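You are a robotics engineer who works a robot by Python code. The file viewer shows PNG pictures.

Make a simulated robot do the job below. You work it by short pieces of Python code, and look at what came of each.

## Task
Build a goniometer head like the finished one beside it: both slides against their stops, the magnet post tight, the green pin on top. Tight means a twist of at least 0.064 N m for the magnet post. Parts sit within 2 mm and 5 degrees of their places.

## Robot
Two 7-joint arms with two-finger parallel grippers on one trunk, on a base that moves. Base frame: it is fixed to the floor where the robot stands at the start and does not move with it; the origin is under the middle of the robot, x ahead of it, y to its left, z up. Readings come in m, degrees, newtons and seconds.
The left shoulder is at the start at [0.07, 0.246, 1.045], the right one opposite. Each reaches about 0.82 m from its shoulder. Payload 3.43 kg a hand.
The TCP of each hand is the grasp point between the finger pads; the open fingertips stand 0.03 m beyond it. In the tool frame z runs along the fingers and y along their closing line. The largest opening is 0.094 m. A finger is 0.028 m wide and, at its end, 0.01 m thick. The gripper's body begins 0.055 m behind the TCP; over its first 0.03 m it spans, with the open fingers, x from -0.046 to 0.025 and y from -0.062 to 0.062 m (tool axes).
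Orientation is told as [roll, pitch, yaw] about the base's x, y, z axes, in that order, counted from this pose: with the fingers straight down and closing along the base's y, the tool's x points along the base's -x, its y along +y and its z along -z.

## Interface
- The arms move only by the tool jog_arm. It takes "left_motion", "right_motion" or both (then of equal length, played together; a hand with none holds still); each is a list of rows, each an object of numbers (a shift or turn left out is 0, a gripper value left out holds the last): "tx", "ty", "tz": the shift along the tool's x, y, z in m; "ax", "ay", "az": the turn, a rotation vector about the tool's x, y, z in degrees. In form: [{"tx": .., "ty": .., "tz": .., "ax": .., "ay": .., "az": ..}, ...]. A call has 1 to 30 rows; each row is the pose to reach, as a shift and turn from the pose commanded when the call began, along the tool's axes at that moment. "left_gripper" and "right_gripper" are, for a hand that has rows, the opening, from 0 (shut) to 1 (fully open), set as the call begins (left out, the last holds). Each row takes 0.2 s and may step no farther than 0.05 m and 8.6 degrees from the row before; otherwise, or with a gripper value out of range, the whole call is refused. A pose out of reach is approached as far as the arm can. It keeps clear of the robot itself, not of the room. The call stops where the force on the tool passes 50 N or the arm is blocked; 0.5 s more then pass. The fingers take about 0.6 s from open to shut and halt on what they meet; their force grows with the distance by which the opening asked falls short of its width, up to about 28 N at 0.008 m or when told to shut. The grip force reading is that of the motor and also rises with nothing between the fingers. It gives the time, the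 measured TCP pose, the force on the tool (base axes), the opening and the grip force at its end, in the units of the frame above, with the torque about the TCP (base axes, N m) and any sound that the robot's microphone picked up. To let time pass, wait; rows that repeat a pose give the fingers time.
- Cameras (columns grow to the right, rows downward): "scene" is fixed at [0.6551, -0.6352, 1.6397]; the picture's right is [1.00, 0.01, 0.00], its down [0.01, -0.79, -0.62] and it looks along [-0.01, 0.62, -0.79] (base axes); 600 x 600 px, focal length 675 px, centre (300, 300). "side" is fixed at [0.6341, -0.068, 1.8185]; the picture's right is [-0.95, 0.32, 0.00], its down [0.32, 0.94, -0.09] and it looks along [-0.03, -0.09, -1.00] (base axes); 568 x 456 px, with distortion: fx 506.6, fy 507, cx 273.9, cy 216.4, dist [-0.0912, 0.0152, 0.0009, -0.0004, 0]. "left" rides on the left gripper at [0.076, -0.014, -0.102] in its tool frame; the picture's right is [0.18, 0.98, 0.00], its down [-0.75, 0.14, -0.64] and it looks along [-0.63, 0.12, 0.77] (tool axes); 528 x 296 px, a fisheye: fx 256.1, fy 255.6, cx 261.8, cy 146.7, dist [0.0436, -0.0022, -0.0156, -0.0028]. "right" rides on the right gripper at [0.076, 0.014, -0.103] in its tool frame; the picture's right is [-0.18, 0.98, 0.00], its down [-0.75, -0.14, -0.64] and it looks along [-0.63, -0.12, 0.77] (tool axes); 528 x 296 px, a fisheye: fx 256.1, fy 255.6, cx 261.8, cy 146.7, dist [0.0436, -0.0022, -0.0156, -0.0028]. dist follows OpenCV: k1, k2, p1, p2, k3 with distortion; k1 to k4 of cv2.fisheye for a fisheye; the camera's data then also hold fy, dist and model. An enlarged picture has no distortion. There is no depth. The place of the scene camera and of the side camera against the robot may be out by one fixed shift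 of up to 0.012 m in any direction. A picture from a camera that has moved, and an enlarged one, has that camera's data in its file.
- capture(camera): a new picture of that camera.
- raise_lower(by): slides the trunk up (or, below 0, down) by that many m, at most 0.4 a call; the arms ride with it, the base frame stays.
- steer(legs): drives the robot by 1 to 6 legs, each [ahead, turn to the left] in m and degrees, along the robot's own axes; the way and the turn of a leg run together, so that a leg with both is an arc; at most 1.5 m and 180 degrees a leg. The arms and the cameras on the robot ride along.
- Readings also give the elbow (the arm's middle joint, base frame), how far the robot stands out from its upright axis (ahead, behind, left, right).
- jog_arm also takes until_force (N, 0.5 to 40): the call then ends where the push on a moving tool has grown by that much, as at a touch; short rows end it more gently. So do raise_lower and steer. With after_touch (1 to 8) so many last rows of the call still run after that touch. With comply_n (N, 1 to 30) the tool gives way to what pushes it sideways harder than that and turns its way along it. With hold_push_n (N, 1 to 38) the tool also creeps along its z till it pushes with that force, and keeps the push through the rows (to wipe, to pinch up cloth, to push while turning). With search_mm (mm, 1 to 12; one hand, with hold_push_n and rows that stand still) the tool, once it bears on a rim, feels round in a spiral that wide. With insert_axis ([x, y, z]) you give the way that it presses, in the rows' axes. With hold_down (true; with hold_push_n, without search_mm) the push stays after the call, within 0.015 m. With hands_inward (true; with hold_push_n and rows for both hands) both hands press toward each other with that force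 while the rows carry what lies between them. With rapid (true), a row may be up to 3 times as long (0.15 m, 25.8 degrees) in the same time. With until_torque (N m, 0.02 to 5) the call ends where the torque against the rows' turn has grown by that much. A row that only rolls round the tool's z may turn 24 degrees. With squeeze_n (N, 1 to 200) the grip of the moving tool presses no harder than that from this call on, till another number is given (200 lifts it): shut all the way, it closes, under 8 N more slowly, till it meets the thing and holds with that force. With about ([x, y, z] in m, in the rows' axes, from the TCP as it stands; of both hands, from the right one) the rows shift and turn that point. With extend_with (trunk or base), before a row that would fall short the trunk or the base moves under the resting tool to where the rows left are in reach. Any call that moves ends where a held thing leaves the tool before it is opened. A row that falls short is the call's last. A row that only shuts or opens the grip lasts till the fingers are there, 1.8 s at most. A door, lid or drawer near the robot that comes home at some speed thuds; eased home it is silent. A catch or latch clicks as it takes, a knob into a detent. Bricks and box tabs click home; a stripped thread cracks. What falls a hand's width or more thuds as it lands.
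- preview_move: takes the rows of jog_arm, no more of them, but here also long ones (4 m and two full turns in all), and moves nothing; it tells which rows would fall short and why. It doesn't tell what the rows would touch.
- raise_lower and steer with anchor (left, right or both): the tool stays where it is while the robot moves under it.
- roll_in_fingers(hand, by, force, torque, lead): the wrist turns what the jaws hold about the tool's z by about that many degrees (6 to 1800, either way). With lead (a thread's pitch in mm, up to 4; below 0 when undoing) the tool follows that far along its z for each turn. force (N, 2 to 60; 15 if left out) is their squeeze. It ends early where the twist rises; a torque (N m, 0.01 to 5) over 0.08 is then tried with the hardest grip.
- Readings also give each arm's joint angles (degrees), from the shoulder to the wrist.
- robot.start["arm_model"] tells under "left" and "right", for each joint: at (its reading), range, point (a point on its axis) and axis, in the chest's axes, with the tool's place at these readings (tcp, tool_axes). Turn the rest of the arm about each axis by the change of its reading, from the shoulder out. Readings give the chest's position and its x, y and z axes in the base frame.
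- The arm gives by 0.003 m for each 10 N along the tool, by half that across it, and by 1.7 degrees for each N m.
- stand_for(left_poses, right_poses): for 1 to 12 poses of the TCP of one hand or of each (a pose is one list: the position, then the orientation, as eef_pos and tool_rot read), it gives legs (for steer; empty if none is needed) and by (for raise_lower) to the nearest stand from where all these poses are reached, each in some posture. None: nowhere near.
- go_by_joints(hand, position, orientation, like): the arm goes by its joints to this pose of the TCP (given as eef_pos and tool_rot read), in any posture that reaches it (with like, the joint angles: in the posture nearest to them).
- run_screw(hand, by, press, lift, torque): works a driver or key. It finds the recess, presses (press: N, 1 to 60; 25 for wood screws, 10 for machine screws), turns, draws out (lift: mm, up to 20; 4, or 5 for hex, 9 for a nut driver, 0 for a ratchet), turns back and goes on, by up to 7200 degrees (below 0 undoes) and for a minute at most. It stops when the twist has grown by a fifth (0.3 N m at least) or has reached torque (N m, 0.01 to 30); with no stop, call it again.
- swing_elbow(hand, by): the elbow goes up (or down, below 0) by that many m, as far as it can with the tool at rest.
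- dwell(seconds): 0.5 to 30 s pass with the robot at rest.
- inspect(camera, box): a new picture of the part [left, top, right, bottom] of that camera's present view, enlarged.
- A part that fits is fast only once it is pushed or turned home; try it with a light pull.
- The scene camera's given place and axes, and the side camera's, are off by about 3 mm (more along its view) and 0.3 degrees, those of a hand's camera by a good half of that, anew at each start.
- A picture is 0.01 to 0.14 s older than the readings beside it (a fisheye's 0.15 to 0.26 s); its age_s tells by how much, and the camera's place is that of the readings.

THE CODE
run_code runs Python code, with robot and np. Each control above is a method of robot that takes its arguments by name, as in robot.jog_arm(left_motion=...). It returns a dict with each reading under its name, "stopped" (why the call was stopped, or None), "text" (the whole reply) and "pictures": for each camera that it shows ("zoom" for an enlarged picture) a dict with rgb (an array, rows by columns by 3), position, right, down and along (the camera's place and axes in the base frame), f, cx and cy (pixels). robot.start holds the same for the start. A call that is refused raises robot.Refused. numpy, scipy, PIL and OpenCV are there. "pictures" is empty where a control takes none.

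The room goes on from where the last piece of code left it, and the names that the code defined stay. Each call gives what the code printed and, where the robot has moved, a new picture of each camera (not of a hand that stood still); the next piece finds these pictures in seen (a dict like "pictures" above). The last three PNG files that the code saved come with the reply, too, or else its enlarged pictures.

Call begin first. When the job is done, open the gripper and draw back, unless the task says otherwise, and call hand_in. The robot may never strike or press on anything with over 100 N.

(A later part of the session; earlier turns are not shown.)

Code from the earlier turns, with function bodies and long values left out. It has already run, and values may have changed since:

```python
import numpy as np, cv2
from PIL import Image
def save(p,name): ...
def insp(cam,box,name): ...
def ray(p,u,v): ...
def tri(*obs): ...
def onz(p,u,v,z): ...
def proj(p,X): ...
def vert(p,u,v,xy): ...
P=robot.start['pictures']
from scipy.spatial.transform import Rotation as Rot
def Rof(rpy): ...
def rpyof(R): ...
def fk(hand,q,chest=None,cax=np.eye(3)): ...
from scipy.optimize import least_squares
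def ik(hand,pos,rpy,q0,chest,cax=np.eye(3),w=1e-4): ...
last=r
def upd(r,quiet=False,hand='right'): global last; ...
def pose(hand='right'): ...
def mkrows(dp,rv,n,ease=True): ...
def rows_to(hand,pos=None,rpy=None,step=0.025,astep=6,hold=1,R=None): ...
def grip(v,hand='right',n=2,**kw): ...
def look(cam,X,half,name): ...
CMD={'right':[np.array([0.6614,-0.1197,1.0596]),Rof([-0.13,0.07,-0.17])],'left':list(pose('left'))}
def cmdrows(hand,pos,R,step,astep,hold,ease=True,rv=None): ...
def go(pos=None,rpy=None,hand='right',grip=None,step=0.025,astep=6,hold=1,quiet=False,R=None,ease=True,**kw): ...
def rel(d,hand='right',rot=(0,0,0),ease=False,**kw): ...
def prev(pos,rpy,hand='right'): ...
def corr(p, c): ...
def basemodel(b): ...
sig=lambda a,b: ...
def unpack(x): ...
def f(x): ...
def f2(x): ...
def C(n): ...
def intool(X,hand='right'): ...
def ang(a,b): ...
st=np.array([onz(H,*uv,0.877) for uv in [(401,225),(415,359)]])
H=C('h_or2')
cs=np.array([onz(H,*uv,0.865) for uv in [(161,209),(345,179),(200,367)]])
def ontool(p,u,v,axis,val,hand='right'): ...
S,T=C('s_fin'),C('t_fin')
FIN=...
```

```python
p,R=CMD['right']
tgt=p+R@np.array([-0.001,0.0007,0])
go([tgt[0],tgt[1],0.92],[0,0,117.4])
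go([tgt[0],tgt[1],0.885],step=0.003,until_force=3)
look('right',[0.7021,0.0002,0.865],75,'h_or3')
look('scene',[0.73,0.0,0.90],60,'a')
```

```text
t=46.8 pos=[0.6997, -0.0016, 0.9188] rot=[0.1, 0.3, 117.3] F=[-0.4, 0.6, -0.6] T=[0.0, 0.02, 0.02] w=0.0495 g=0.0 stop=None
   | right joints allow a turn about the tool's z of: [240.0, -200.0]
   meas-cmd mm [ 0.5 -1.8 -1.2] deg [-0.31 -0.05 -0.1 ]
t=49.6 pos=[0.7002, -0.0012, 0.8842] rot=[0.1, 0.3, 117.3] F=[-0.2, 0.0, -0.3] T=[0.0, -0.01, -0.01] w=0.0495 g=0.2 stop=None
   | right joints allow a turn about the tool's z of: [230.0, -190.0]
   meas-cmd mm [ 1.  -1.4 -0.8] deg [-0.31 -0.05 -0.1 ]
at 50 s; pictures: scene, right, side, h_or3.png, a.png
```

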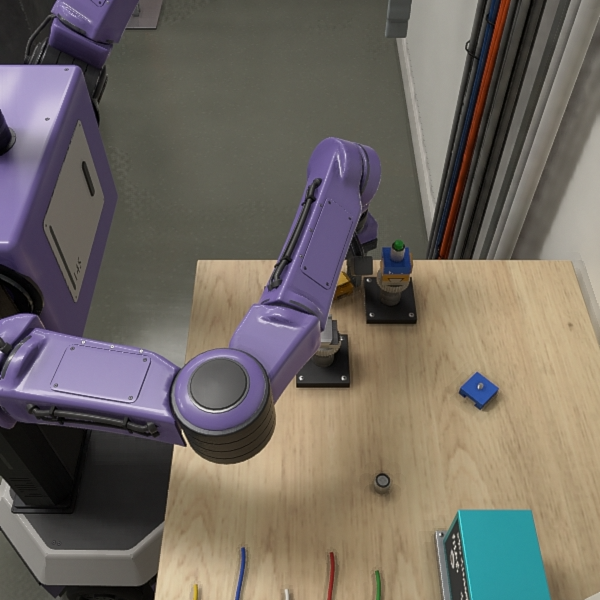

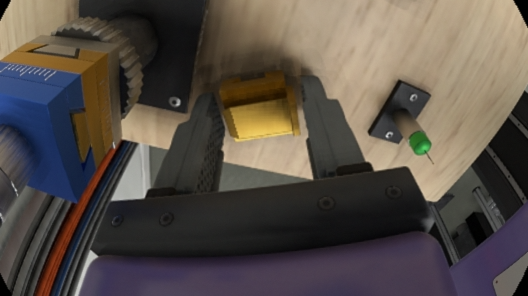

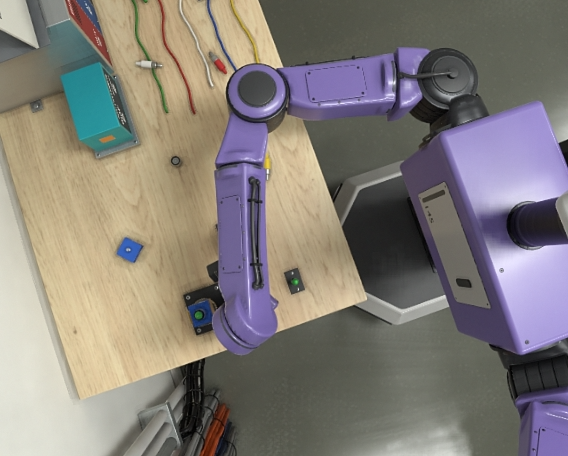

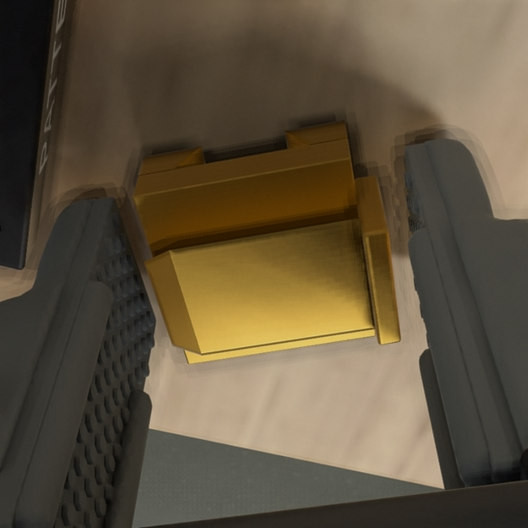

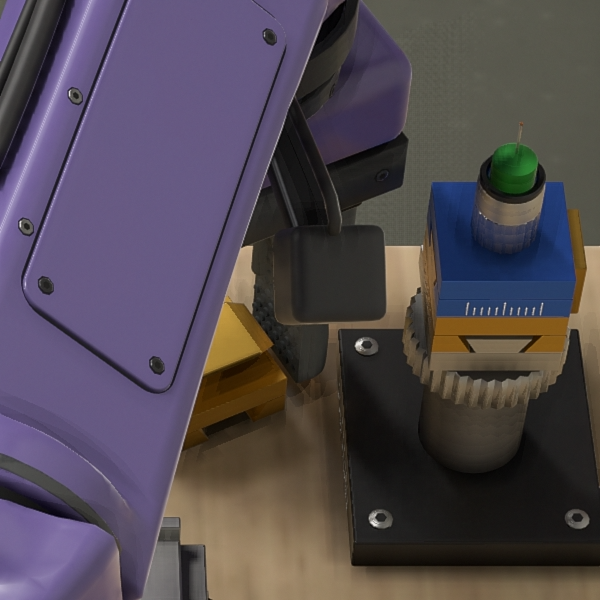

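```python
insp('right',[0,10,150,210],'h_fin1')
grip(0.45,n=2)
grip(0.0,n=4)
look('right',[0.7021,0.0002,0.865],60,'h_or4')
```

```text
t=50.4 pos=[0.6997, -0.0011, 0.8839] rot=[0.1, 0.3, 117.3] F=[0.3, 0.0, 0.2] T=[0.02, 0.03, 0.03] w=0.0422 g=0.0 stop=None
   | right joints allow a turn about the tool's z of: [230.0, -190.0]
t=51.6 pos=[0.6998, -0.001, 0.8839] rot=[0.1, 0.3, 117.3] F=[0.1, 0.2, 0.3] T=[0.02, 0.0, 0.03] w=0.0394 g=28.2 stop=None
   | right joints allow a turn about the tool's z of: [230.0, -190.0]
at 52 s; pictures: scene, right, side, h_fin1.png, h_or4.png
```

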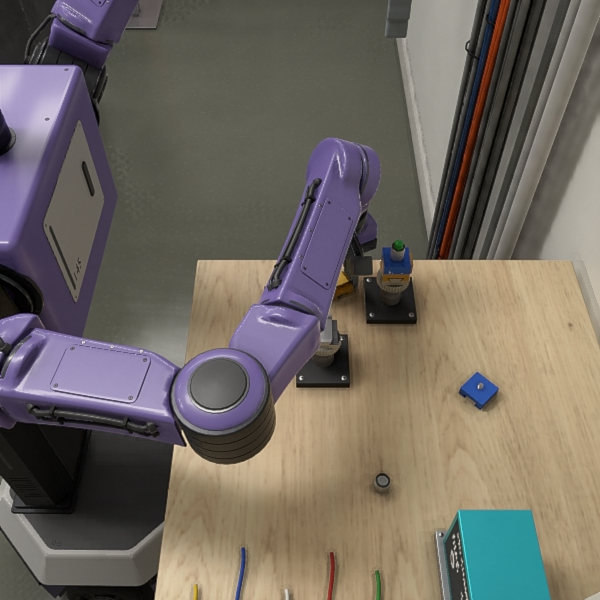

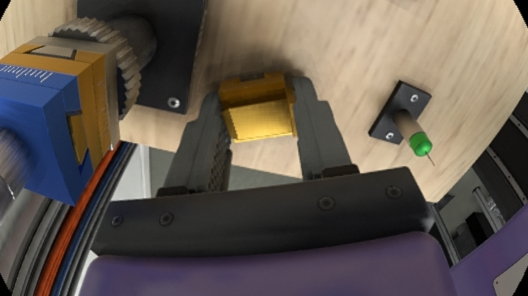

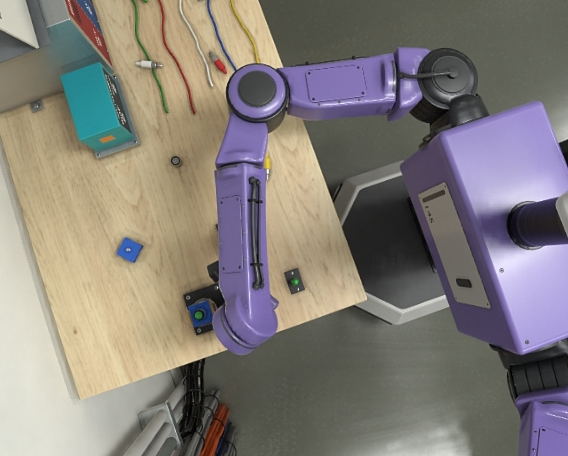

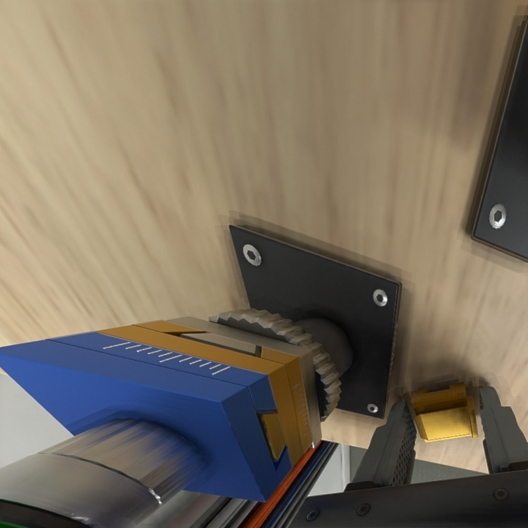

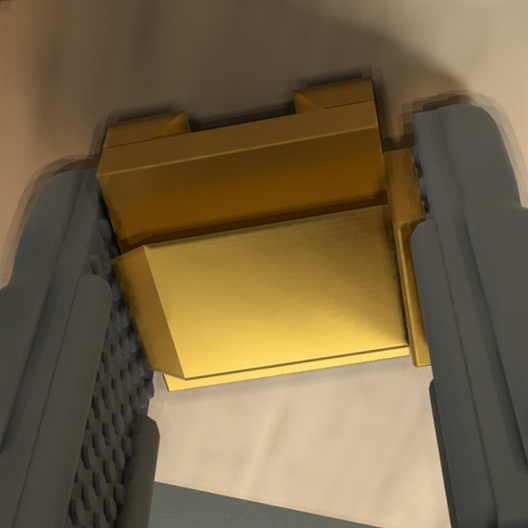

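```python
p,R=CMD['right']
go([p[0],p[1],0.93],step=0.008)
go([p[0],p[1],1.075],step=0.02)
go([0.68,-0.12,1.07],[0,0,15])
go([0.678,-0.185,1.04],[0,0,-89.5])
print(last['right_joint angles'],last['right_elbow'])
pp,RR=pose()
look('right',pp+RR@[0,0,0.02],60,'h_or5')
look('scene',pp+RR@[0,0,0.02],50,'s_or5')
```

```text
t=53.3 pos=[0.7005, 0.0009, 0.928] rot=[0.1, 0.3, 117.3] F=[-1.3, 0.4, -0.9] T=[-0.03, -0.04, -0.01] w=0.0394 g=28.1 stop=None
   | right joints allow a turn about the tool's z of: [240.0, -200.0]
   meas-cmd mm [ 1.3  0.7 -2. ] deg [-0.31 -0.05 -0.1 ]
t=55.2 pos=[0.7002, -0.0018, 1.0452] rot=[0.2, 0.3, 117.3] F=[0.1, 0.4, 0.0] T=[0.0, 0.04, 0.0] w=0.0 g=18.4 stop=stopped in row 8 (right hand): the held thing left the tool; the commanded pose is now the measured one
   | right joints allow a turn about the tool's z of: [230.0, -200.0] | heard: thud | stopped in row 8 (right hand): the held thing left the tool; the commanded pose is now the measured one
   CMD reset to measured
t=59.3 pos=[0.6794, -0.1182, 1.0717] rot=[-0.1, -0.2, 15.1] F=[0.6, 0.5, 0.9] T=[0.0, 0.02, -0.05] w=0.0 g=18.2 stop=None
   | right joints allow a turn about the tool's z of: [130.0, -300.0]
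   meas-cmd mm [-0.6  1.8  1.7] deg [-0.04 -0.22  0.1 ]
t=63.3 pos=[0.6775, -0.1833, 1.0413] rot=[-0.1, -0.2, -89.5] F=[0.4, 0.3, 0.2] T=[-0.04, -0.04, -0.02] w=0.0 g=18.8 stop=None
   | right joints allow a turn about the tool's z of: [30.0, -360.0]
   meas-cmd mm [-0.5  1.7  1.3] deg [-0.2  0.1 -0. ]
[159.4, 30.7, 35.7, 104.5, -9.3, -93.5, 156.6] [0.4078, -0.3773, 1.276]
at 63 s; pictures: scene, right, side, h_or5.png, s_or5.png
```

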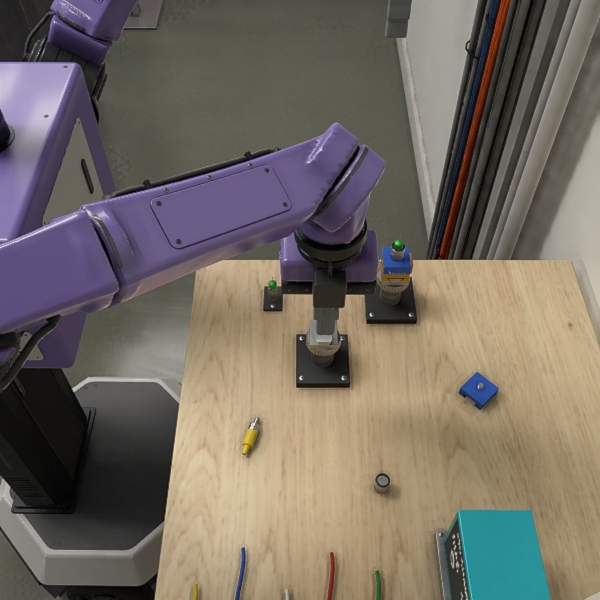

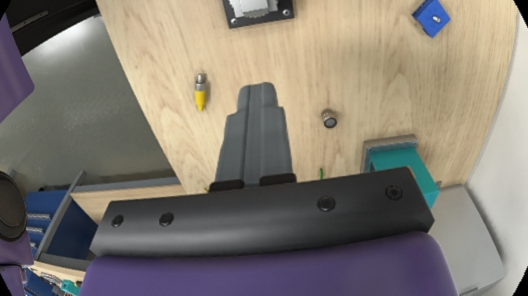

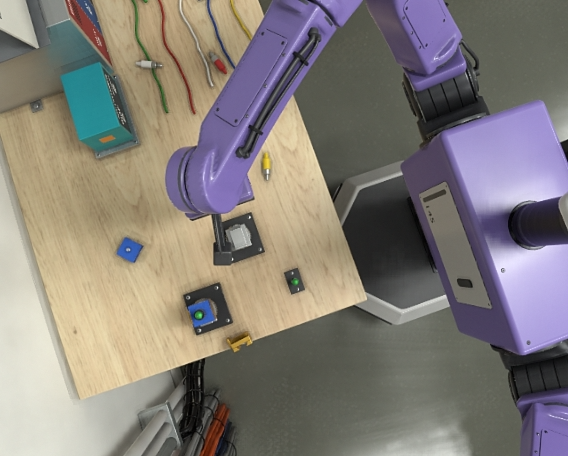

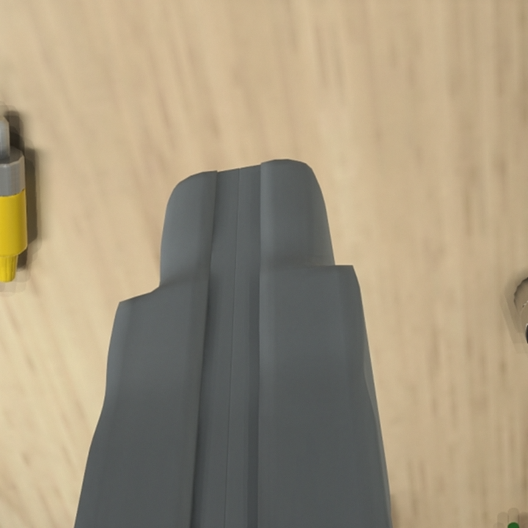

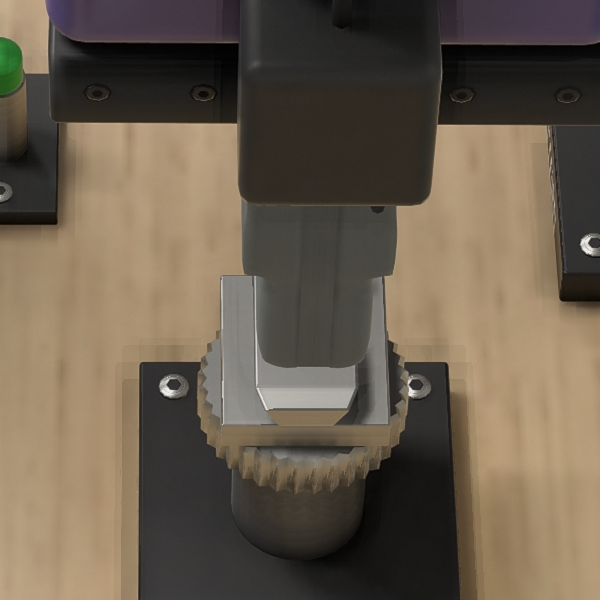

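```python
go([0.64,-0.26,1.06],[0,0,-30],grip=0.6)
insp('side',[200,305,280,369],'t_or2')
insp('scene',[300,215,400,315],'s_or2')
insp('side',[170,265,310,377],'a')
```

```text
t=65.8 pos=[0.6406, -0.2588, 1.0604] rot=[0.0, -0.3, -30.2] F=[-0.2, 0.0, 0.7] T=[0.03, -0.01, 0.05] w=0.0566 g=0.0 stop=None
   | right joints allow a turn about the tool's z of: [70.0, -330.0]
   meas-cmd mm [0.6 1.2 0.4] deg [-0.15 -0.26 -0.2 ]
at 66 s; pictures: scene, right, side, t_or2.png, s_or2.png, a.png
```

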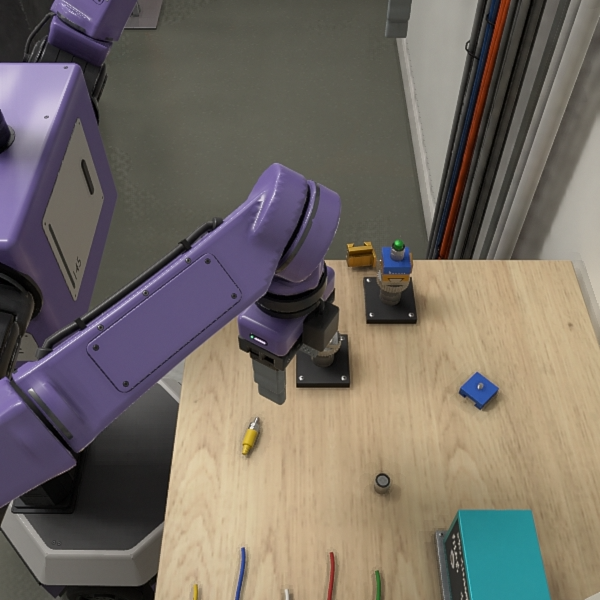

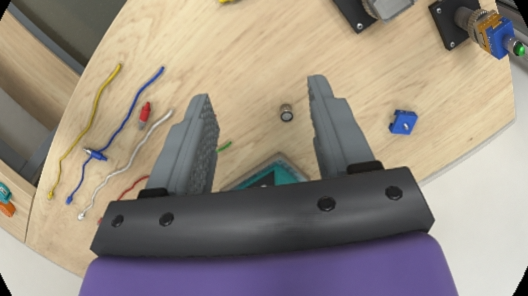

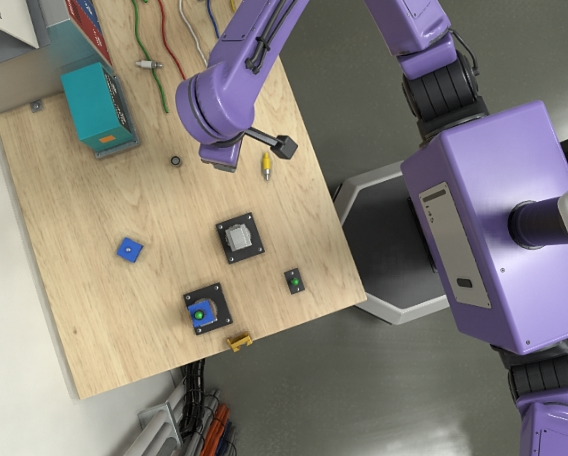

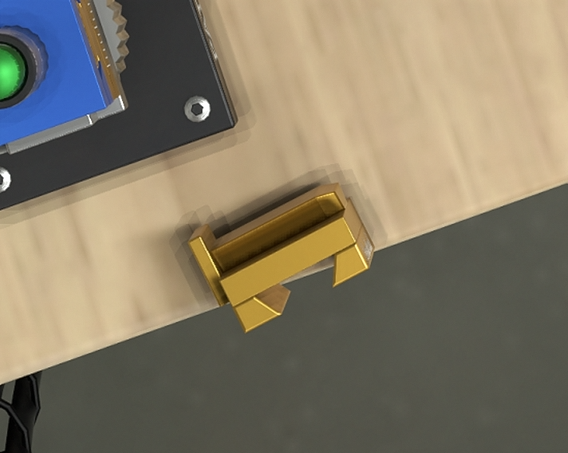

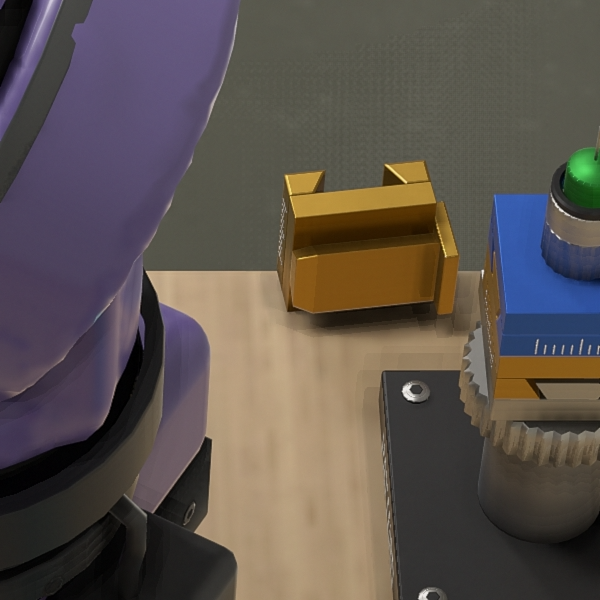

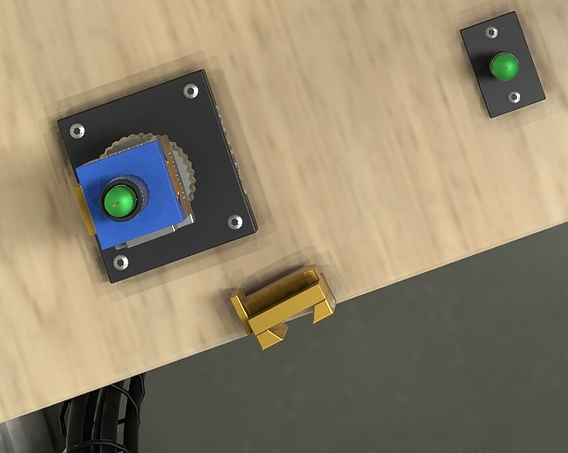

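```python
hw=0.0179
OM={}
for a,sx in (('-',-1),('+',1)):
    for b,sy in (('-',-1),('+',1)):
        OM['top'+a+b]=(sx*hw,sy*hw,0.015); OM['mid'+a+b]=(sx*hw,sy*hw,0.0075); OM['bot'+a+b]=(sx*hw,sy*hw,0)
        OM['gb'+a+b]=(sx*0.0075,sy*hw,0); OM['gt'+a+b]=(sx*0.0115,sy*hw,0.0075)
for b,sy in (('-',-1),('+',1)):
    OM['rail'+b]=(-0.013,sy*0.011,0.0222); OM['raile'+b]=(hw,sy*0.011,0.0222)
    OM['sto'+b]=(0.0219,sy*0.011,0.027); OM['sti'+b]=(hw,sy*0.011,0.027); OM['stb'+b]=(0.0219,sy*0.011,0.0085)
OM={k:np.array(v) for k,v in OM.items()}
OE=[('top--','top+-'),('top+-','top++'),('top++','top-+'),('top-+','top--'),('rail-','rail+'),('rail-','raile-'),('rail+','raile+'),('sto-','sto+'),('sti-','sti+'),('sto-','sti-'),('sto+','sti+'),('sto-','stb-'),('sto+','stb+')]
for b in '-+':
    OE+=[('gt-'+b,'gt+'+b)]
    for a in '-+': OE+=[('top'+a+b,'bot'+a+b),('bot'+a+b,'gb'+a+b),('gb'+a+b,'gt'+a+b)]
OE+=[('bot--','bot-+'),('bot+-','bot++')]
def fitpose(M,views,t0,Rinit,prior=None):
    def g(x):
        R=Rot.from_rotvec(x[3:]).as_matrix()@Rinit; res=[]
        for p,o in views:
            res.append((proj(p,np.array([R@M[k]+x[:3] for k in o]))-np.array(list(o.values()))).ravel())
        if prior is not None: res.append(prior(x[:3],R))
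        return np.concatenate(res)
    s=least_squares(g,np.r_[t0,0,0,0],x_scale=0.001)
    R=Rot.from_rotvec(s.x[3:]).as_matrix()@Rinit
    print('  fit rms',np.sqrt(np.mean(s.fun**2)).round(2),'max',np.abs(s.fun).max().round(1))
    return s.x[:3],R
def overlay(p,items,name,scale=1):
    im=cv2.resize(p['rgb'],None,fx=scale,fy=scale,interpolation=cv2.INTER_CUBIC).copy()
    for M,E,t,R,col in items:
        for a,b in E:
            uv=(proj(p,np.array([R@M[a]+t,R@M[b]+t]))+0.5)*scale-0.5
            cv2.line(im,tuple((uv[0]*16).astype(int).tolist()),tuple((uv[1]*16).astype(int).tolist()),col,1,cv2.LINE_AA,4)
    Image.fromarray(im).save(name+'.png')
Rin=Rot.from_euler('x',90,degrees=True).as_matrix()
views=[(C('t_or2'),{'top-+':(341,217),'mid-+':(357,243),'bot-+':(370,266),'top++':(222,279),'mid++':(233,306),'bot++':(247,331),'gb-+':(333,287),'gb++':(281,315)}),
(C('s_or2'),{'top-+':(293,219),'mid-+':(288,196),'bot-+':(285,175),'top++':(436,205),'mid++':(430,183),'bot++':(425,161),'gb-+':(325,171),'gb++':(384,165),'top--':(290,311)})]
to,Ro=fitpose(OM,views,[0.735,0.055,0.868],Rin)
print(to,Ro,Rot.from_matrix(Ro).as_euler('xyz',degrees=True))
for k in ['bot--','bot+-','top--','top+-','sto-','rail-']: print(k,Ro@OM[k]+to)
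print('edge',onz(C('s_or2'),200,271,0.85),onz(C('s_or2'),470,271,0.85),onz(C('t_or2'),567,184,0.85),onz(C('t_or2'),0,383,0.85))
overlay(C('s_or2'),[(OM,OE,to,Ro,(255,0,0))],'a');overlay(C('t_or2'),[(OM,OE,to,Ro,(255,0,0))],'b')
```

```text
fit rms 1.51 max 3.4
[0.7368 0.0613 0.8683] [[ 0.9904 -0.0198  0.1367]
 [ 0.1364 -0.0165 -0.9905]
 [ 0.0218  0.9997 -0.0137]] [90.7824 -1.2508  7.8387]
bot-- [0.7194 0.0592 0.85  ]
bot+- [0.7549 0.0641 0.8508]
top-- [0.7215 0.0443 0.8498]
top+- [0.7569 0.0492 0.8506]
sto- [0.7624 0.0378 0.8574]
rail- [0.7272 0.0377 0.8567]
edge [0.6992 0.058  0.85  ] [0.769  0.0587 0.85  ] [0.664  0.0591 0.85  ] [0.825  0.0603 0.85  ]
at 66 s; pictures: a.png, b.png
```

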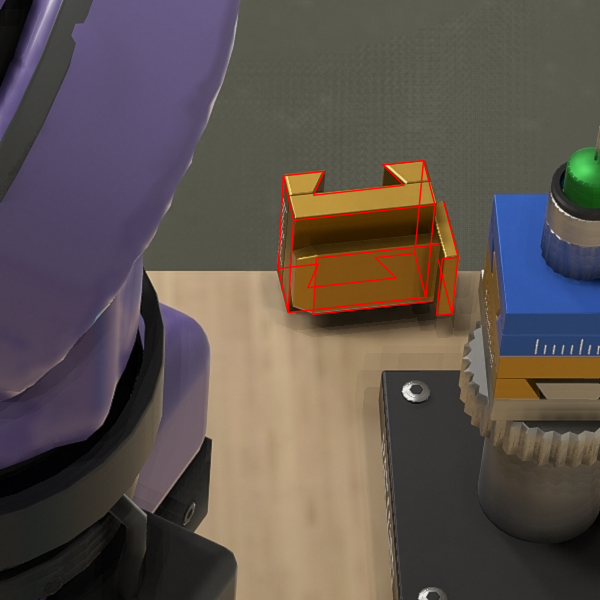

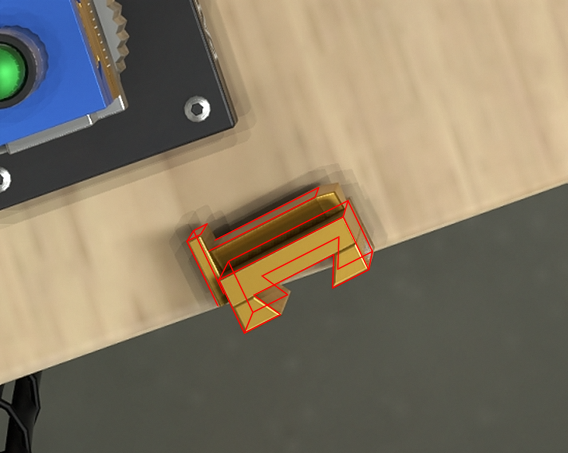

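```python
class Halt(Exception): pass
_go=go
def go(*a,soft=False,**k):
    r=_go(*a,**k)
    if r['stopped'] is not None and not soft: raise Halt(r['stopped'])
    return r
rp=[0,-12,7.8]; Rg=Rof(rp)
Ro=Rot.from_euler('xyz',[90,0,7.8],degrees=True).as_matrix()
tip=to+Ro@np.array([0.0015,0,0.0111]); tip[2]=0.859
tcp=tip-0.03*Rg[:,2]; print(tcp)
go([0.66,-0.10,1.08],[0,0,0],grip=0.40)
h=tcp-0.16*Rg[:,2]; prev(h,rp)
go(h,rp)
go(tcp-0.07*Rg[:,2],step=0.012,until_force=4)
print(last['right_joint angles'],last['right_elbow'])
look('right',to,60,'h_or6')
look('scene',[0.75,0.02,0.93],60,'a')
```

```text
[0.7336 0.0497 0.8883]
t=67.7 pos=[0.6603, -0.0991, 1.0799] rot=[-0.5, 0.2, 0.1] F=[-0.6, 0.5, -0.1] T=[0.01, 0.02, 0.03] w=0.0375 g=0.1 stop=None
   | right joints allow a turn about the tool's z of: [110.0, -320.0]
   meas-cmd mm [ 0.3  0.9 -0.1] deg [-0.5  0.2  0.1]
every row is in reach
t=69.8 pos=[0.7015, 0.0468, 1.0452] rot=[-0.1, -12.0, 7.9] F=[0.6, 0.0, -0.1] T=[0.01, 0.02, -0.01] w=0.0375 g=0.1 stop=None
   | right joints allow a turn about the tool's z of: [120.0, -310.0]
   meas-cmd mm [0.9 1.6 0.4] deg [-0.1  -0.01  0.08]
t=73.9 pos=[0.718, 0.0465, 0.9563] rot=[-0.1, -12.0, 7.9] F=[0.4, 0.7, 0.4] T=[0.0, 0.02, -0.01] w=0.0375 g=0.1 stop=None
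   | right joints allow a turn about the tool's z of: [120.0, -300.0]
   meas-cmd mm [-1.2 -1.2 -0.5] deg [-0.1  -0.01  0.08]
[124.0, 8.1, 68.4, 88.3, -41.1, -85.8, 89.7] [0.5429, -0.2609, 1.1977]
at 74 s; pictures: scene, right, side, h_or6.png, a.png
```

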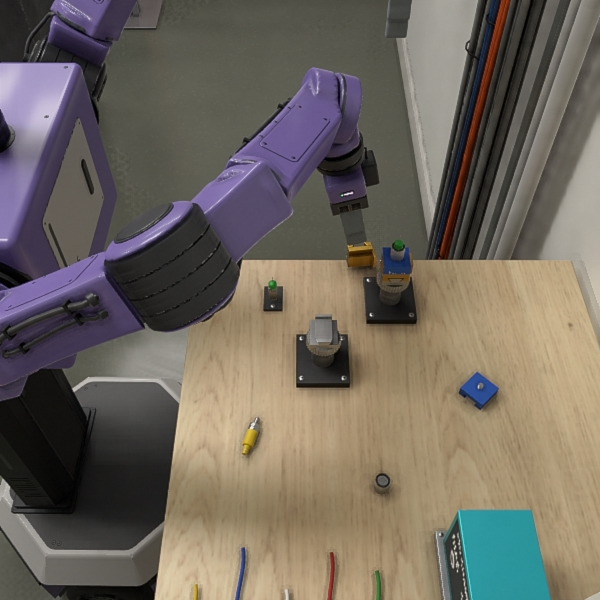

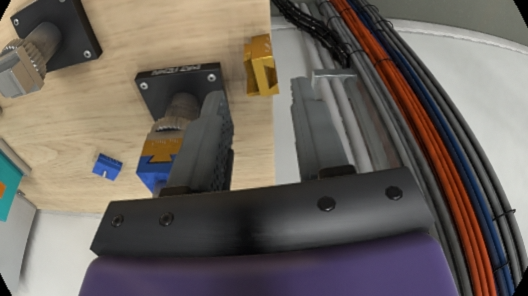

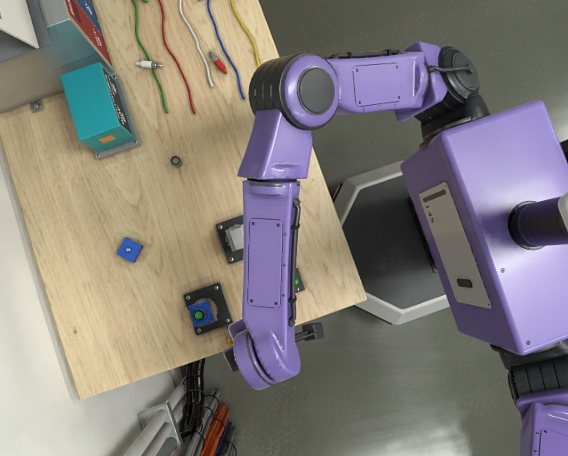

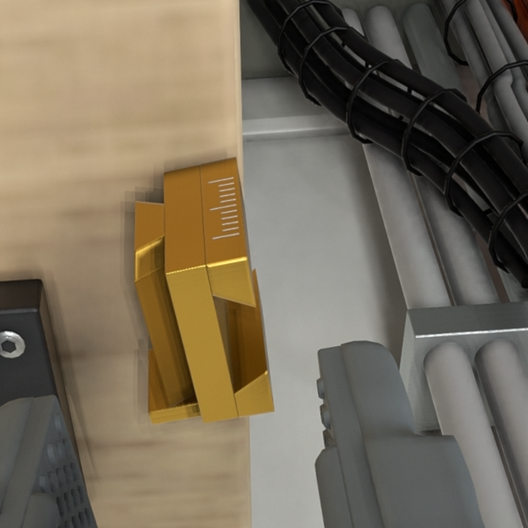

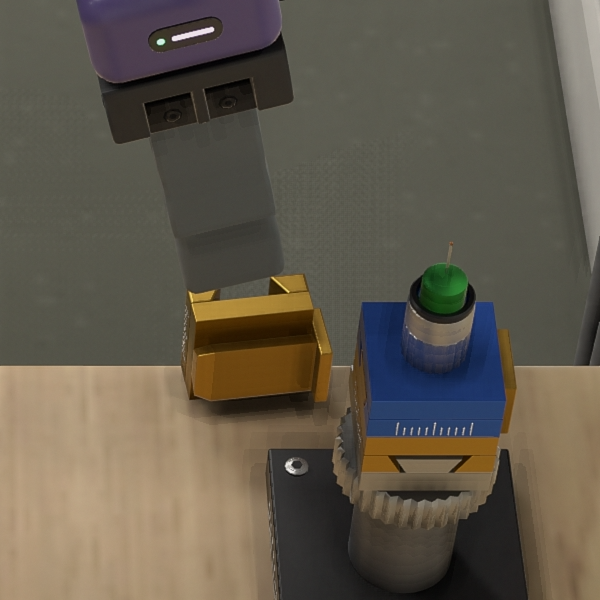

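```python
H=C('h_or6')
o={'top--':(163,172),'mid--':(200,165),'bot--':(236,158),'top-+':(166,273),'mid-+':(207,265),'bot-+':(247,258),'top++':(202,421),'mid++':(238,416),'bot++':(274,411),'gb-+':(254,306),'gb++':(269,371)}
def onend(t,R): return np.r_[(R[2,[0,2]])*3000,(t[2]-0.868)*1500]
t1,R1=fitpose(OM,[(H,o)],to,Ro,onend)
print(t1,Rot.from_matrix(R1).as_euler('xyz',degrees=True))
overlay(H,[(OM,OE,t1,R1,(255,0,0))],'a')
for k in ['bot--','bot+-','bot-+','bot++','rail-','rail+','raile-','raile+','sti-','sti+']: print(k,intool(R1@OM[k]+t1))
print(intool(FIN)); print('plate corner',intool([0.742,0.0135,0.862]))
```

```text
fit rms 0.77 max 2.1
[0.7365 0.0607 0.8676] [89.9999  0.0004  8.3369]
bot-- [0.0198 0.0116 0.1047]
bot+- [-0.0152  0.0119  0.1122]
bot-+ [0.0124 0.0115 0.0697]
bot++ [-0.0226  0.0118  0.0771]
rail- [ 0.0134 -0.0106  0.0991]
rail+ [ 0.0089 -0.0106  0.0775]
raile- [-0.0168 -0.0104  0.1055]
raile+ [-0.0214 -0.0104  0.084 ]
sti- [-0.0168 -0.0152  0.1055]
sti+ [-0.0214 -0.0152  0.084 ]
[[-0.0282 -0.0942  0.0124]
 [-0.0635 -0.0992  0.0194]
 [-0.0682 -0.0634  0.0205]
 [-0.0334 -0.0587  0.0134]
 [-0.0574 -0.0787 -0.0251]]
plate corner [ 0.0008 -0.0358  0.0963]
at 74 s; pictures: a.png
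```

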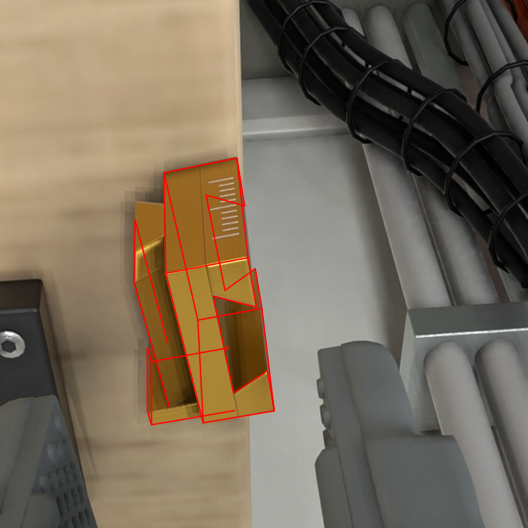

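```python
p,R=CMD['right']
rel(R@np.array([0,0.0002,0.035]),step=0.005,until_force=3,rot=(0,0,0.4))
H=look('right',to,70,'h_or7'); overlay(C(H),[(OM,OE,t1,R1,(255,0,0))],'a')
rel(R@np.array([0,0,0.033]),step=0.003,until_force=3)
H=look('right',to,70,'h_or8'); overlay(C(H),[(OM,OE,t1,R1,(255,0,0))],'b')
look('scene',[0.75,0.02,0.91],60,'c')
```

```text
t=76.1 pos=[0.7271, 0.0484, 0.921] rot=[-0.1, -12.0, 7.9] F=[0.0, 0.3, 0.2] T=[0.01, -0.01, 0.06] w=0.0375 g=0.1 stop=None
   | right joints allow a turn about the tool's z of: [110.0, -300.0]
   meas-cmd mm [ 0.7 -0.5 -1.6] deg [-0.1  -0.01 -0.32]
t=78.7 pos=[0.7328, 0.0491, 0.8907] rot=[-0.1, -12.0, 7.9] F=[0.4, 0.5, 0.4] T=[0.02, 0.01, 0.0] w=0.0375 g=0.1 stop=None
   | right joints allow a turn about the tool's z of: [110.0, -280.0]
   meas-cmd mm [-0.4 -0.7  0.4] deg [-0.1  -0.01 -0.32]
at 79 s; pictures: scene, right, side, h_or8.png, b.png, c.png
```

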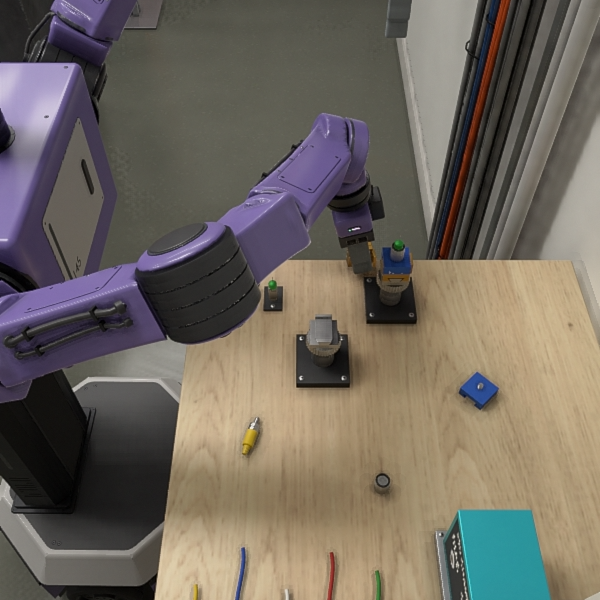

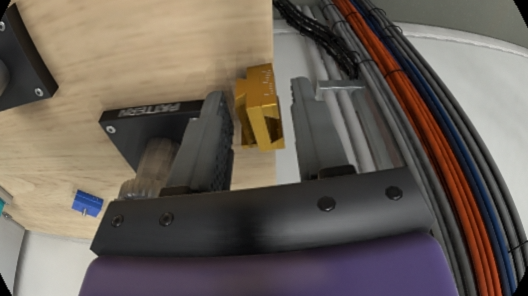

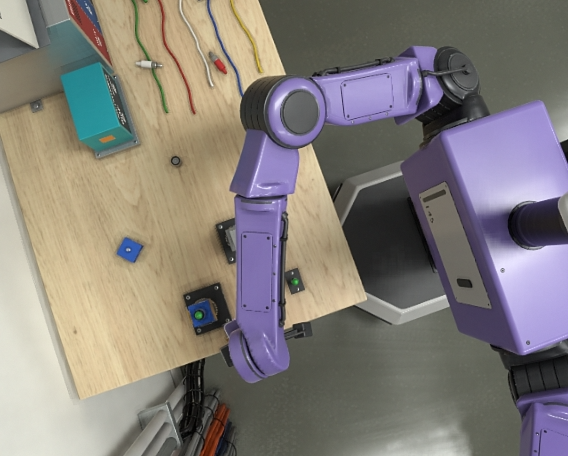

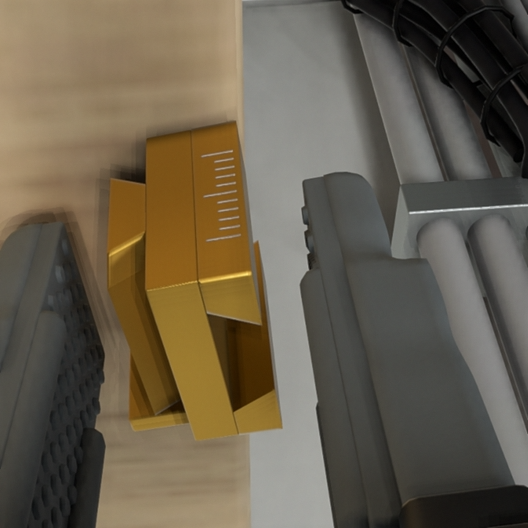

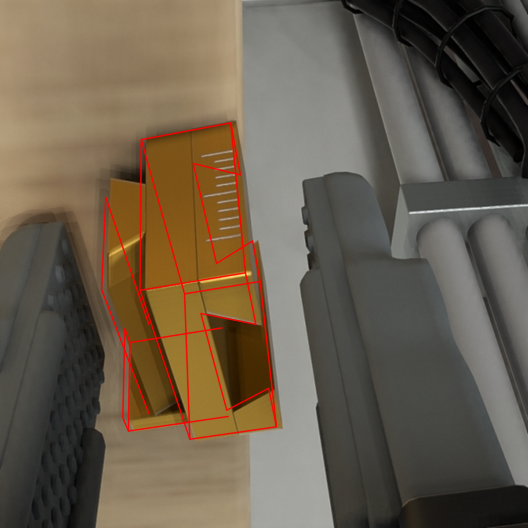

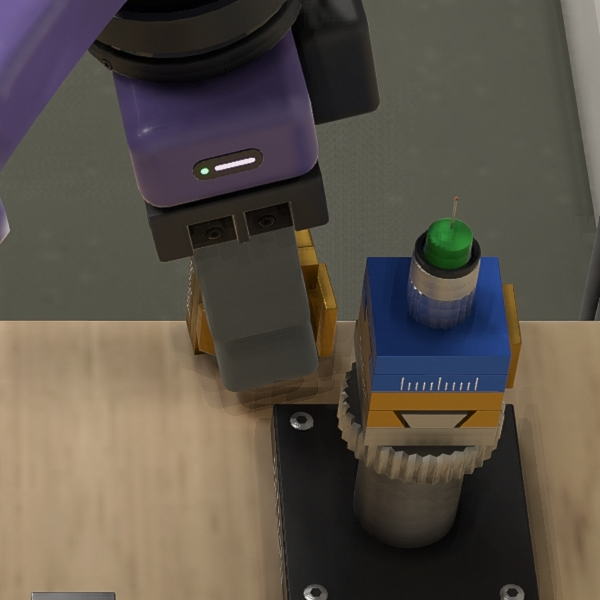

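```python
p,R=CMD['right']
rel(R@np.array([0,0.0005,0.002]),step=0.002,until_force=3)
grip(0.31,n=2); grip(0.24,n=2); grip(0.0,n=4)
BOX=[205,45,325,165]
a=insp('right',BOX,'g0')
rel([-0.004,0,0.002],step=0.002)
go(CMD['right'][0]+[-0.04,-0.008,0.0],step=0.004)
go(CMD['right'][0]+[-0.006,-0.03,0.0],step=0.004)
b=insp('right',BOX,'g1')
upd(robot.dwell(seconds=6))
c=insp('right',BOX,'g2')
```

```text
t=79.6 pos=[0.7326, 0.0492, 0.8895] rot=[-0.1, -12.0, 7.9] F=[0.4, 0.2, 0.1] T=[-0.02, 0.04, 0.0] w=0.0375 g=0.1 stop=None
   | right joints allow a turn about the tool's z of: [110.0, -280.0]
   meas-cmd mm [-0.9 -1.2  1.2] deg [-0.1  -0.01 -0.32]
t=80.1 pos=[0.7328, 0.0493, 0.8893] rot=[-0.1, -11.9, 8.4] F=[0.2, -0.3, 0.1] T=[0.0, -0.03, 0.0] w=0.0296 g=0.0 stop=None
   | right joints allow a turn about the tool's z of: [110.0, -280.0]
t=80.9 pos=[0.7327, 0.0493, 0.8893] rot=[-0.1, -11.9, 8.4] F=[-1.0, 0.0, 1.6] T=[-0.03, 0.02, -0.02] w=0.0239 g=4.1 stop=None
   | right joints allow a turn about the tool's z of: [110.0, -280.0]
t=82.1 pos=[0.7321, 0.0493, 0.8891] rot=[-0.1, -11.9, 8.4] F=[1.0, -0.2, 1.0] T=[-0.01, -0.02, 0.0] w=0.023 g=26.3 stop=None
   | right joints allow a turn about the tool's z of: [110.0, -280.0]
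t=83.2 pos=[0.7292, 0.0509, 0.8901] rot=[-0.1, -11.9, 8.4] F=[0.1, -0.8, -1.1] T=[0.0, -0.01, -0.02] w=0.023 g=26.2 stop=None
   | right joints allow a turn about the tool's z of: [110.0, -280.0]
   meas-cmd mm [-0.3  0.5 -0.2] deg [-0.11  0.08  0.18]
t=86.0 pos=[0.689, 0.0434, 0.8892] rot=[-0.1, -11.9, 8.4] F=[0.2, 0.4, -0.3] T=[0.05, 0.0, 0.01] w=0.023 g=26.8 stop=None
   | right joints allow a turn about the tool's z of: [110.0, -290.0]
   meas-cmd mm [-0.5  1.  -1.1] deg [-0.11  0.08  0.18]
t=88.0 pos=[0.6823, 0.0122, 0.888] rot=[-0.1, -11.9, 8.4] F=[0.3, 0.1, -0.1] T=[-0.01, 0.02, -0.01] w=0.023 g=26.7 stop=None
   | right joints allow a turn about the tool's z of: [120.0, -290.0]
   meas-cmd mm [-1.2 -0.2 -2.3] deg [-0.11  0.08  0.18]
t=94.0 pos=[0.6823, 0.0121, 0.8879] rot=[-0.1, -11.9, 8.4] F=[0.1, -1.3, 0.2] T=[0.02, 0.0, 0.02] w=0.023 g=26.8 stop=None
at 94 s; pictures: scene, right, side, g0.png, g1.png, g2.png
```

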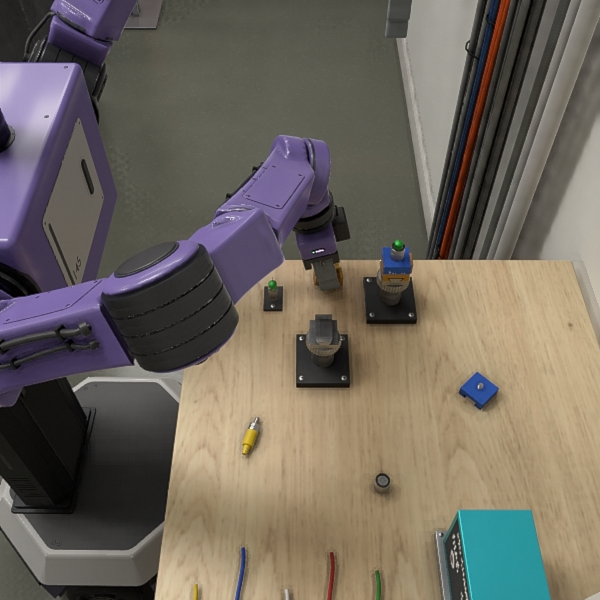

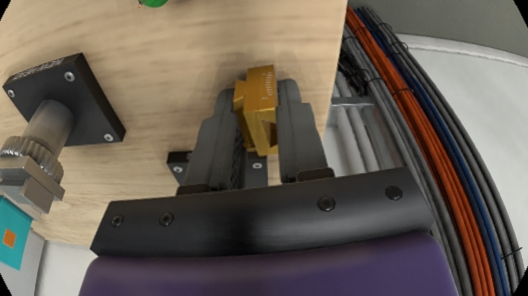

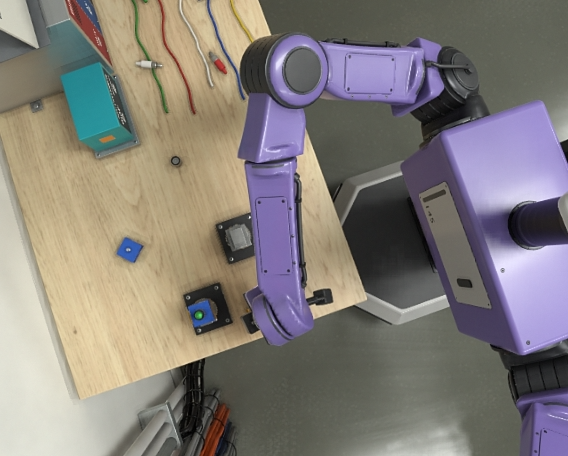

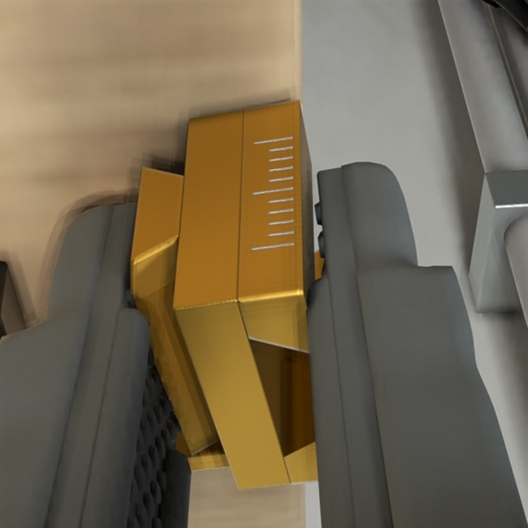

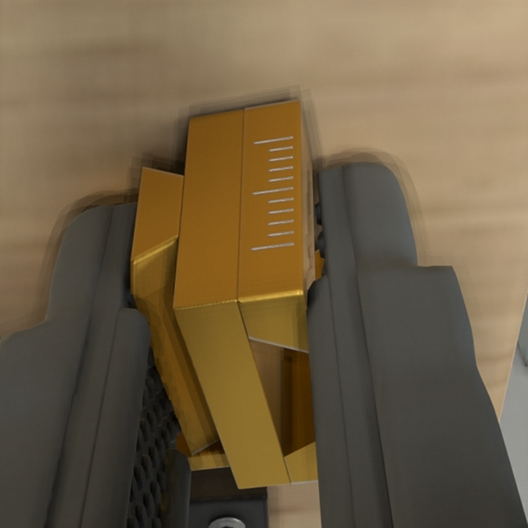

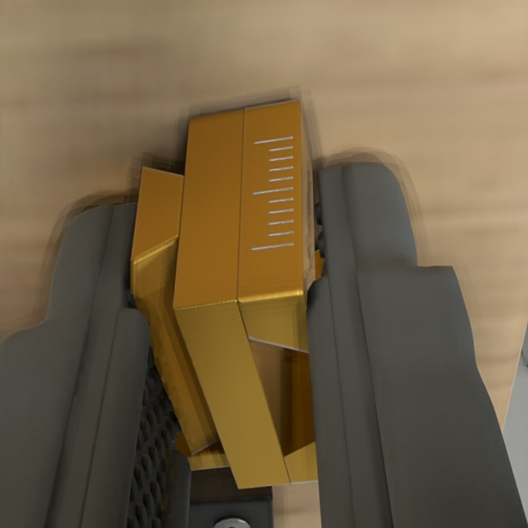

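```python
def boxpts(lo,hi,d=0.006):
    ax=[np.linspace(a,b,max(2,int(np.ceil((b-a)/d))+1)) for a,b in zip(lo,hi)]
    G=np.stack(np.meshgrid(*ax,indexing='ij'),-1).reshape(-1,3)
    m=np.any(np.isclose(G,lo)|np.isclose(G,hi),1); return G[m]
def grip_pts(w):
    g={}
    f=[]
    for s in (1,-1):
        a=np.r_[boxpts([-0.014,w/2,0.012],[0.014,w/2+0.011,0.03],0.004),boxpts([-0.014,w/2,-0.055],[0.014,w/2+0.018,0.012])]; f.append(a*[1,s,1])
    g['fing']=np.concatenate(f)
    Y=max(0.061,w/2+0.02)
    g['body']=np.r_[boxpts([-0.026,-Y,-0.11],[0.026,Y,-0.055]),boxpts([-0.05,-0.02,-0.11],[-0.025,0.02,-0.06])]
    th=np.linspace(0,2*np.pi,24)
    g['wrist']=np.array([[r*np.cos(t),r*np.sin(t),z] for z,r in [(-0.11,.044),(-0.13,.044),(-0.15,.05),(-0.17,.06),(-0.19,.065),(-0.22,.06)] for t in th])
    g['cam']=np.r_[boxpts([0.06,-0.008,-0.14],[0.11,0.038,-0.088]),boxpts([0.03,0,-0.16],[0.08,0.025,-0.13])]
    return g
OBST={'baseplate':([0.644,-0.172,0.85],[0.717,-0.09,0.864]),'basetop':([0.655,-0.156,0.85],[0.706,-0.106,0.933]),
'patplate':([0.742,-0.066,0.85],[0.816,0.015,0.864]),'pat':([0.754,-0.05,0.85],[0.804,0.0,0.951]),'patpin':([0.769,-0.034,0.95],[0.789,-0.014,0.995]),
'pin':([0.602,-0.030,0.85],[0.618,-0.014,0.905]),'pinplate':([0.595,-0.047,0.85],[0.625,0.002,0.858]),'post':([0.74,-0.318,0.85],[0.76,-0.298,0.873]),'blue':([0.861,-0.202,0.85],[0.913,-0.151,0.873]),
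'plug':([0.58,-0.28,0.85],[0.61,-0.22,0.864]),'teal':([0.81,-0.52,0.85],[0.93,-0.35,0.96]),'wires':([0.5,-0.7,0.85],[0.8,-0.37,0.865])}
def clear(poses,w,held=None,skip=(),show=4):
    g=grip_pts(w)
    if held is not None: g['held']=held
    best={}
    for p,R in poses:
        for n,pts in g.items():
            X=pts@R.T+p
            k=(n,'table'); best[k]=min(best.get(k,9),X[:,2].min()-0.85)
            for o,(lo,hi) in OBST.items():
                if o in skip: continue
                d=np.linalg.norm(np.maximum(0,np.maximum(np.array(lo)-X,X-np.array(hi))),axis=1).min()
                best[(n,o)]=min(best.get((n,o),9),d)
    print('  clear:',[(k,round(float(v)*1000,1)) for k,v in sorted(best.items(),key=lambda x:x[1])[:show]])
def interp(wps,n=12):
    out=[]
    for (p0,Ra),(p1,Rb) in zip(wps[:-1],wps[1:]):
        rv=Rot.from_matrix(Ra.T@Rb).as_rotvec()
        out+=[(np.array(p0)+(np.array(p1)-p0)*s,Ra@Rot.from_rotvec(rv*s).as_matrix()) for s in np.linspace(0,1,n)]
    return out
H=C('g2')
o={'top--':(189,118),'mid--':(244,109),'bot--':(299,100),'top-+':(174,308),'mid-+':(239,300),'bot-+':(303,291),'top++':(238,489),'mid++':(290,483),'gt-+':(250,339)}
t2,R2=fitpose(OM,[(H,o)],[0.686,0.023,0.869],Ro)
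pp,RR=pose(); tin=intool(t2); Rin=RR.T@R2
print(t2,Rot.from_matrix(R2).as_euler('xyz',degrees=True),tin,Rin)
print('rail top corner',ontool(H,131,264,0,(Rin@OM['rail+']+tin)[0]),Rin@OM['rail+']+tin)
held=boxpts([-0.018,-0.018,0],[0.022,0.018,0.027])@Rin.T+tin
Rl=lambda psi:Rof([0,-12,psi])
WP=[(CMD['right'][0],CMD['right'][1]),([0.6835,0.0124,0.912],Rl(8)),([0.68,-0.03,0.912],Rl(47)),([0.785,-0.1365,0.912],Rl(47)),([0.78,-0.225,0.912],Rl(-65))]
clear(interp(WP[1:]),0.023,held,show=8)
print('teal',tri((C(P['scene']),461,511),(C(P['side']),107,62)),tri((C(P['scene']),461,511),(C(P['side']),126,131)),tri((C(P['scene']),531,511),(C(P['side']),78,140)))
```

```text
fit rms 0.51 max 1.4
[0.6836 0.0219 0.8701] [92.97    0.1417  9.2997] [0.001  0.0096 0.0179] [[-0.9779 -0.2091 -0.0045]
 [ 0.0161 -0.0535 -0.9984]
 [ 0.2086 -0.9764  0.0556]]
rail top corner [ 0.0113 -0.0141  0.0155] [ 0.0113 -0.0134  0.0057]
  clear: [(('held', 'patplate'), 10.8), (('held', 'baseplate'), 11.3), (('held', 'pat'), 13.0), (('fing', 'basetop'), 14.8), (('fing', 'baseplate'), 17.6), (('fing', 'pat'), 18.2), (('held', 'basetop'), 19.2), (('fing', 'patplate'), 20.8)]
teal (array([ 0.7807, -0.4305,  1.0938]), [0.0038, 0.0038]) (array([ 0.8156, -0.3722,  0.9405]), [0.0056, 0.0056]) (array([ 0.8904, -0.3778,  0.9579]), [0.0014, 0.0014])
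at 94 s; pictures: none, as the robot has not moved
```

```python
go(WP[1][0],R=WP[1][1],step=0.005)
go(WP[2][0],R=WP[2][1],step=0.005,astep=3.5,until_force=5)
go(WP[3][0],R=WP[3][1],step=0.006,until_force=5)
go(WP[4][0],R=WP[4][1],step=0.006,astep=4.5)
print(last['right_joint angles'])
insp('right',BOX,'g3')
pp,RR=pose(); look('scene',pp+RR@tin,50,'s_g3')
```

```text
t=95.3 pos=[0.6828, 0.0128, 0.9107] rot=[0.0, -12.0, 7.9] F=[0.6, 0.4, -1.1] T=[-0.02, 0.02, -0.01] w=0.023 g=26.5 stop=None
   | right joints allow a turn about the tool's z of: [120.0, -310.0]
   meas-cmd mm [-0.7  0.4 -1.3] deg [-0.   0.  -0.1]
t=98.3 pos=[0.6791, -0.0297, 0.9122] rot=[0.0, -11.9, 46.8] F=[0.2, 0.0, -0.4] T=[-0.03, 0.03, -0.01] w=0.023 g=26.4 stop=None
   | right joints allow a turn about the tool's z of: [190.0, -260.0]
   meas-cmd mm [-0.9  0.3  0.2] deg [-0.07  0.07 -0.2 ]
t=105.0 pos=[0.7849, -0.1353, 0.9113] rot=[0.0, -12.0, 46.8] F=[0.1, 0.0, -2.0] T=[0.03, 0.06, 0.0] w=0.023 g=26.6 stop=None
   | right joints allow a turn about the tool's z of: [210.0, -220.0]
   meas-cmd mm [-0.1  1.2 -0.7] deg [ 0.  -0.  -0.2]
t=110.6 pos=[0.7812, -0.225, 0.9124] rot=[-0.4, -12.1, -64.8] F=[-0.4, -0.1, -2.0] T=[-0.02, 0.01, 0.02] w=0.023 g=26.7 stop=None
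   | right joints allow a turn about the tool's z of: [80.0, -350.0]
   meas-cmd mm [1.2 0.  0.4] deg [-0.26  0.31  0.12]
[129.4, 32.5, 45.5, 92.6, -42.2, -89.6, 136.3]
at 111 s; pictures: scene, right, side, g3.png, s_g3.png
```

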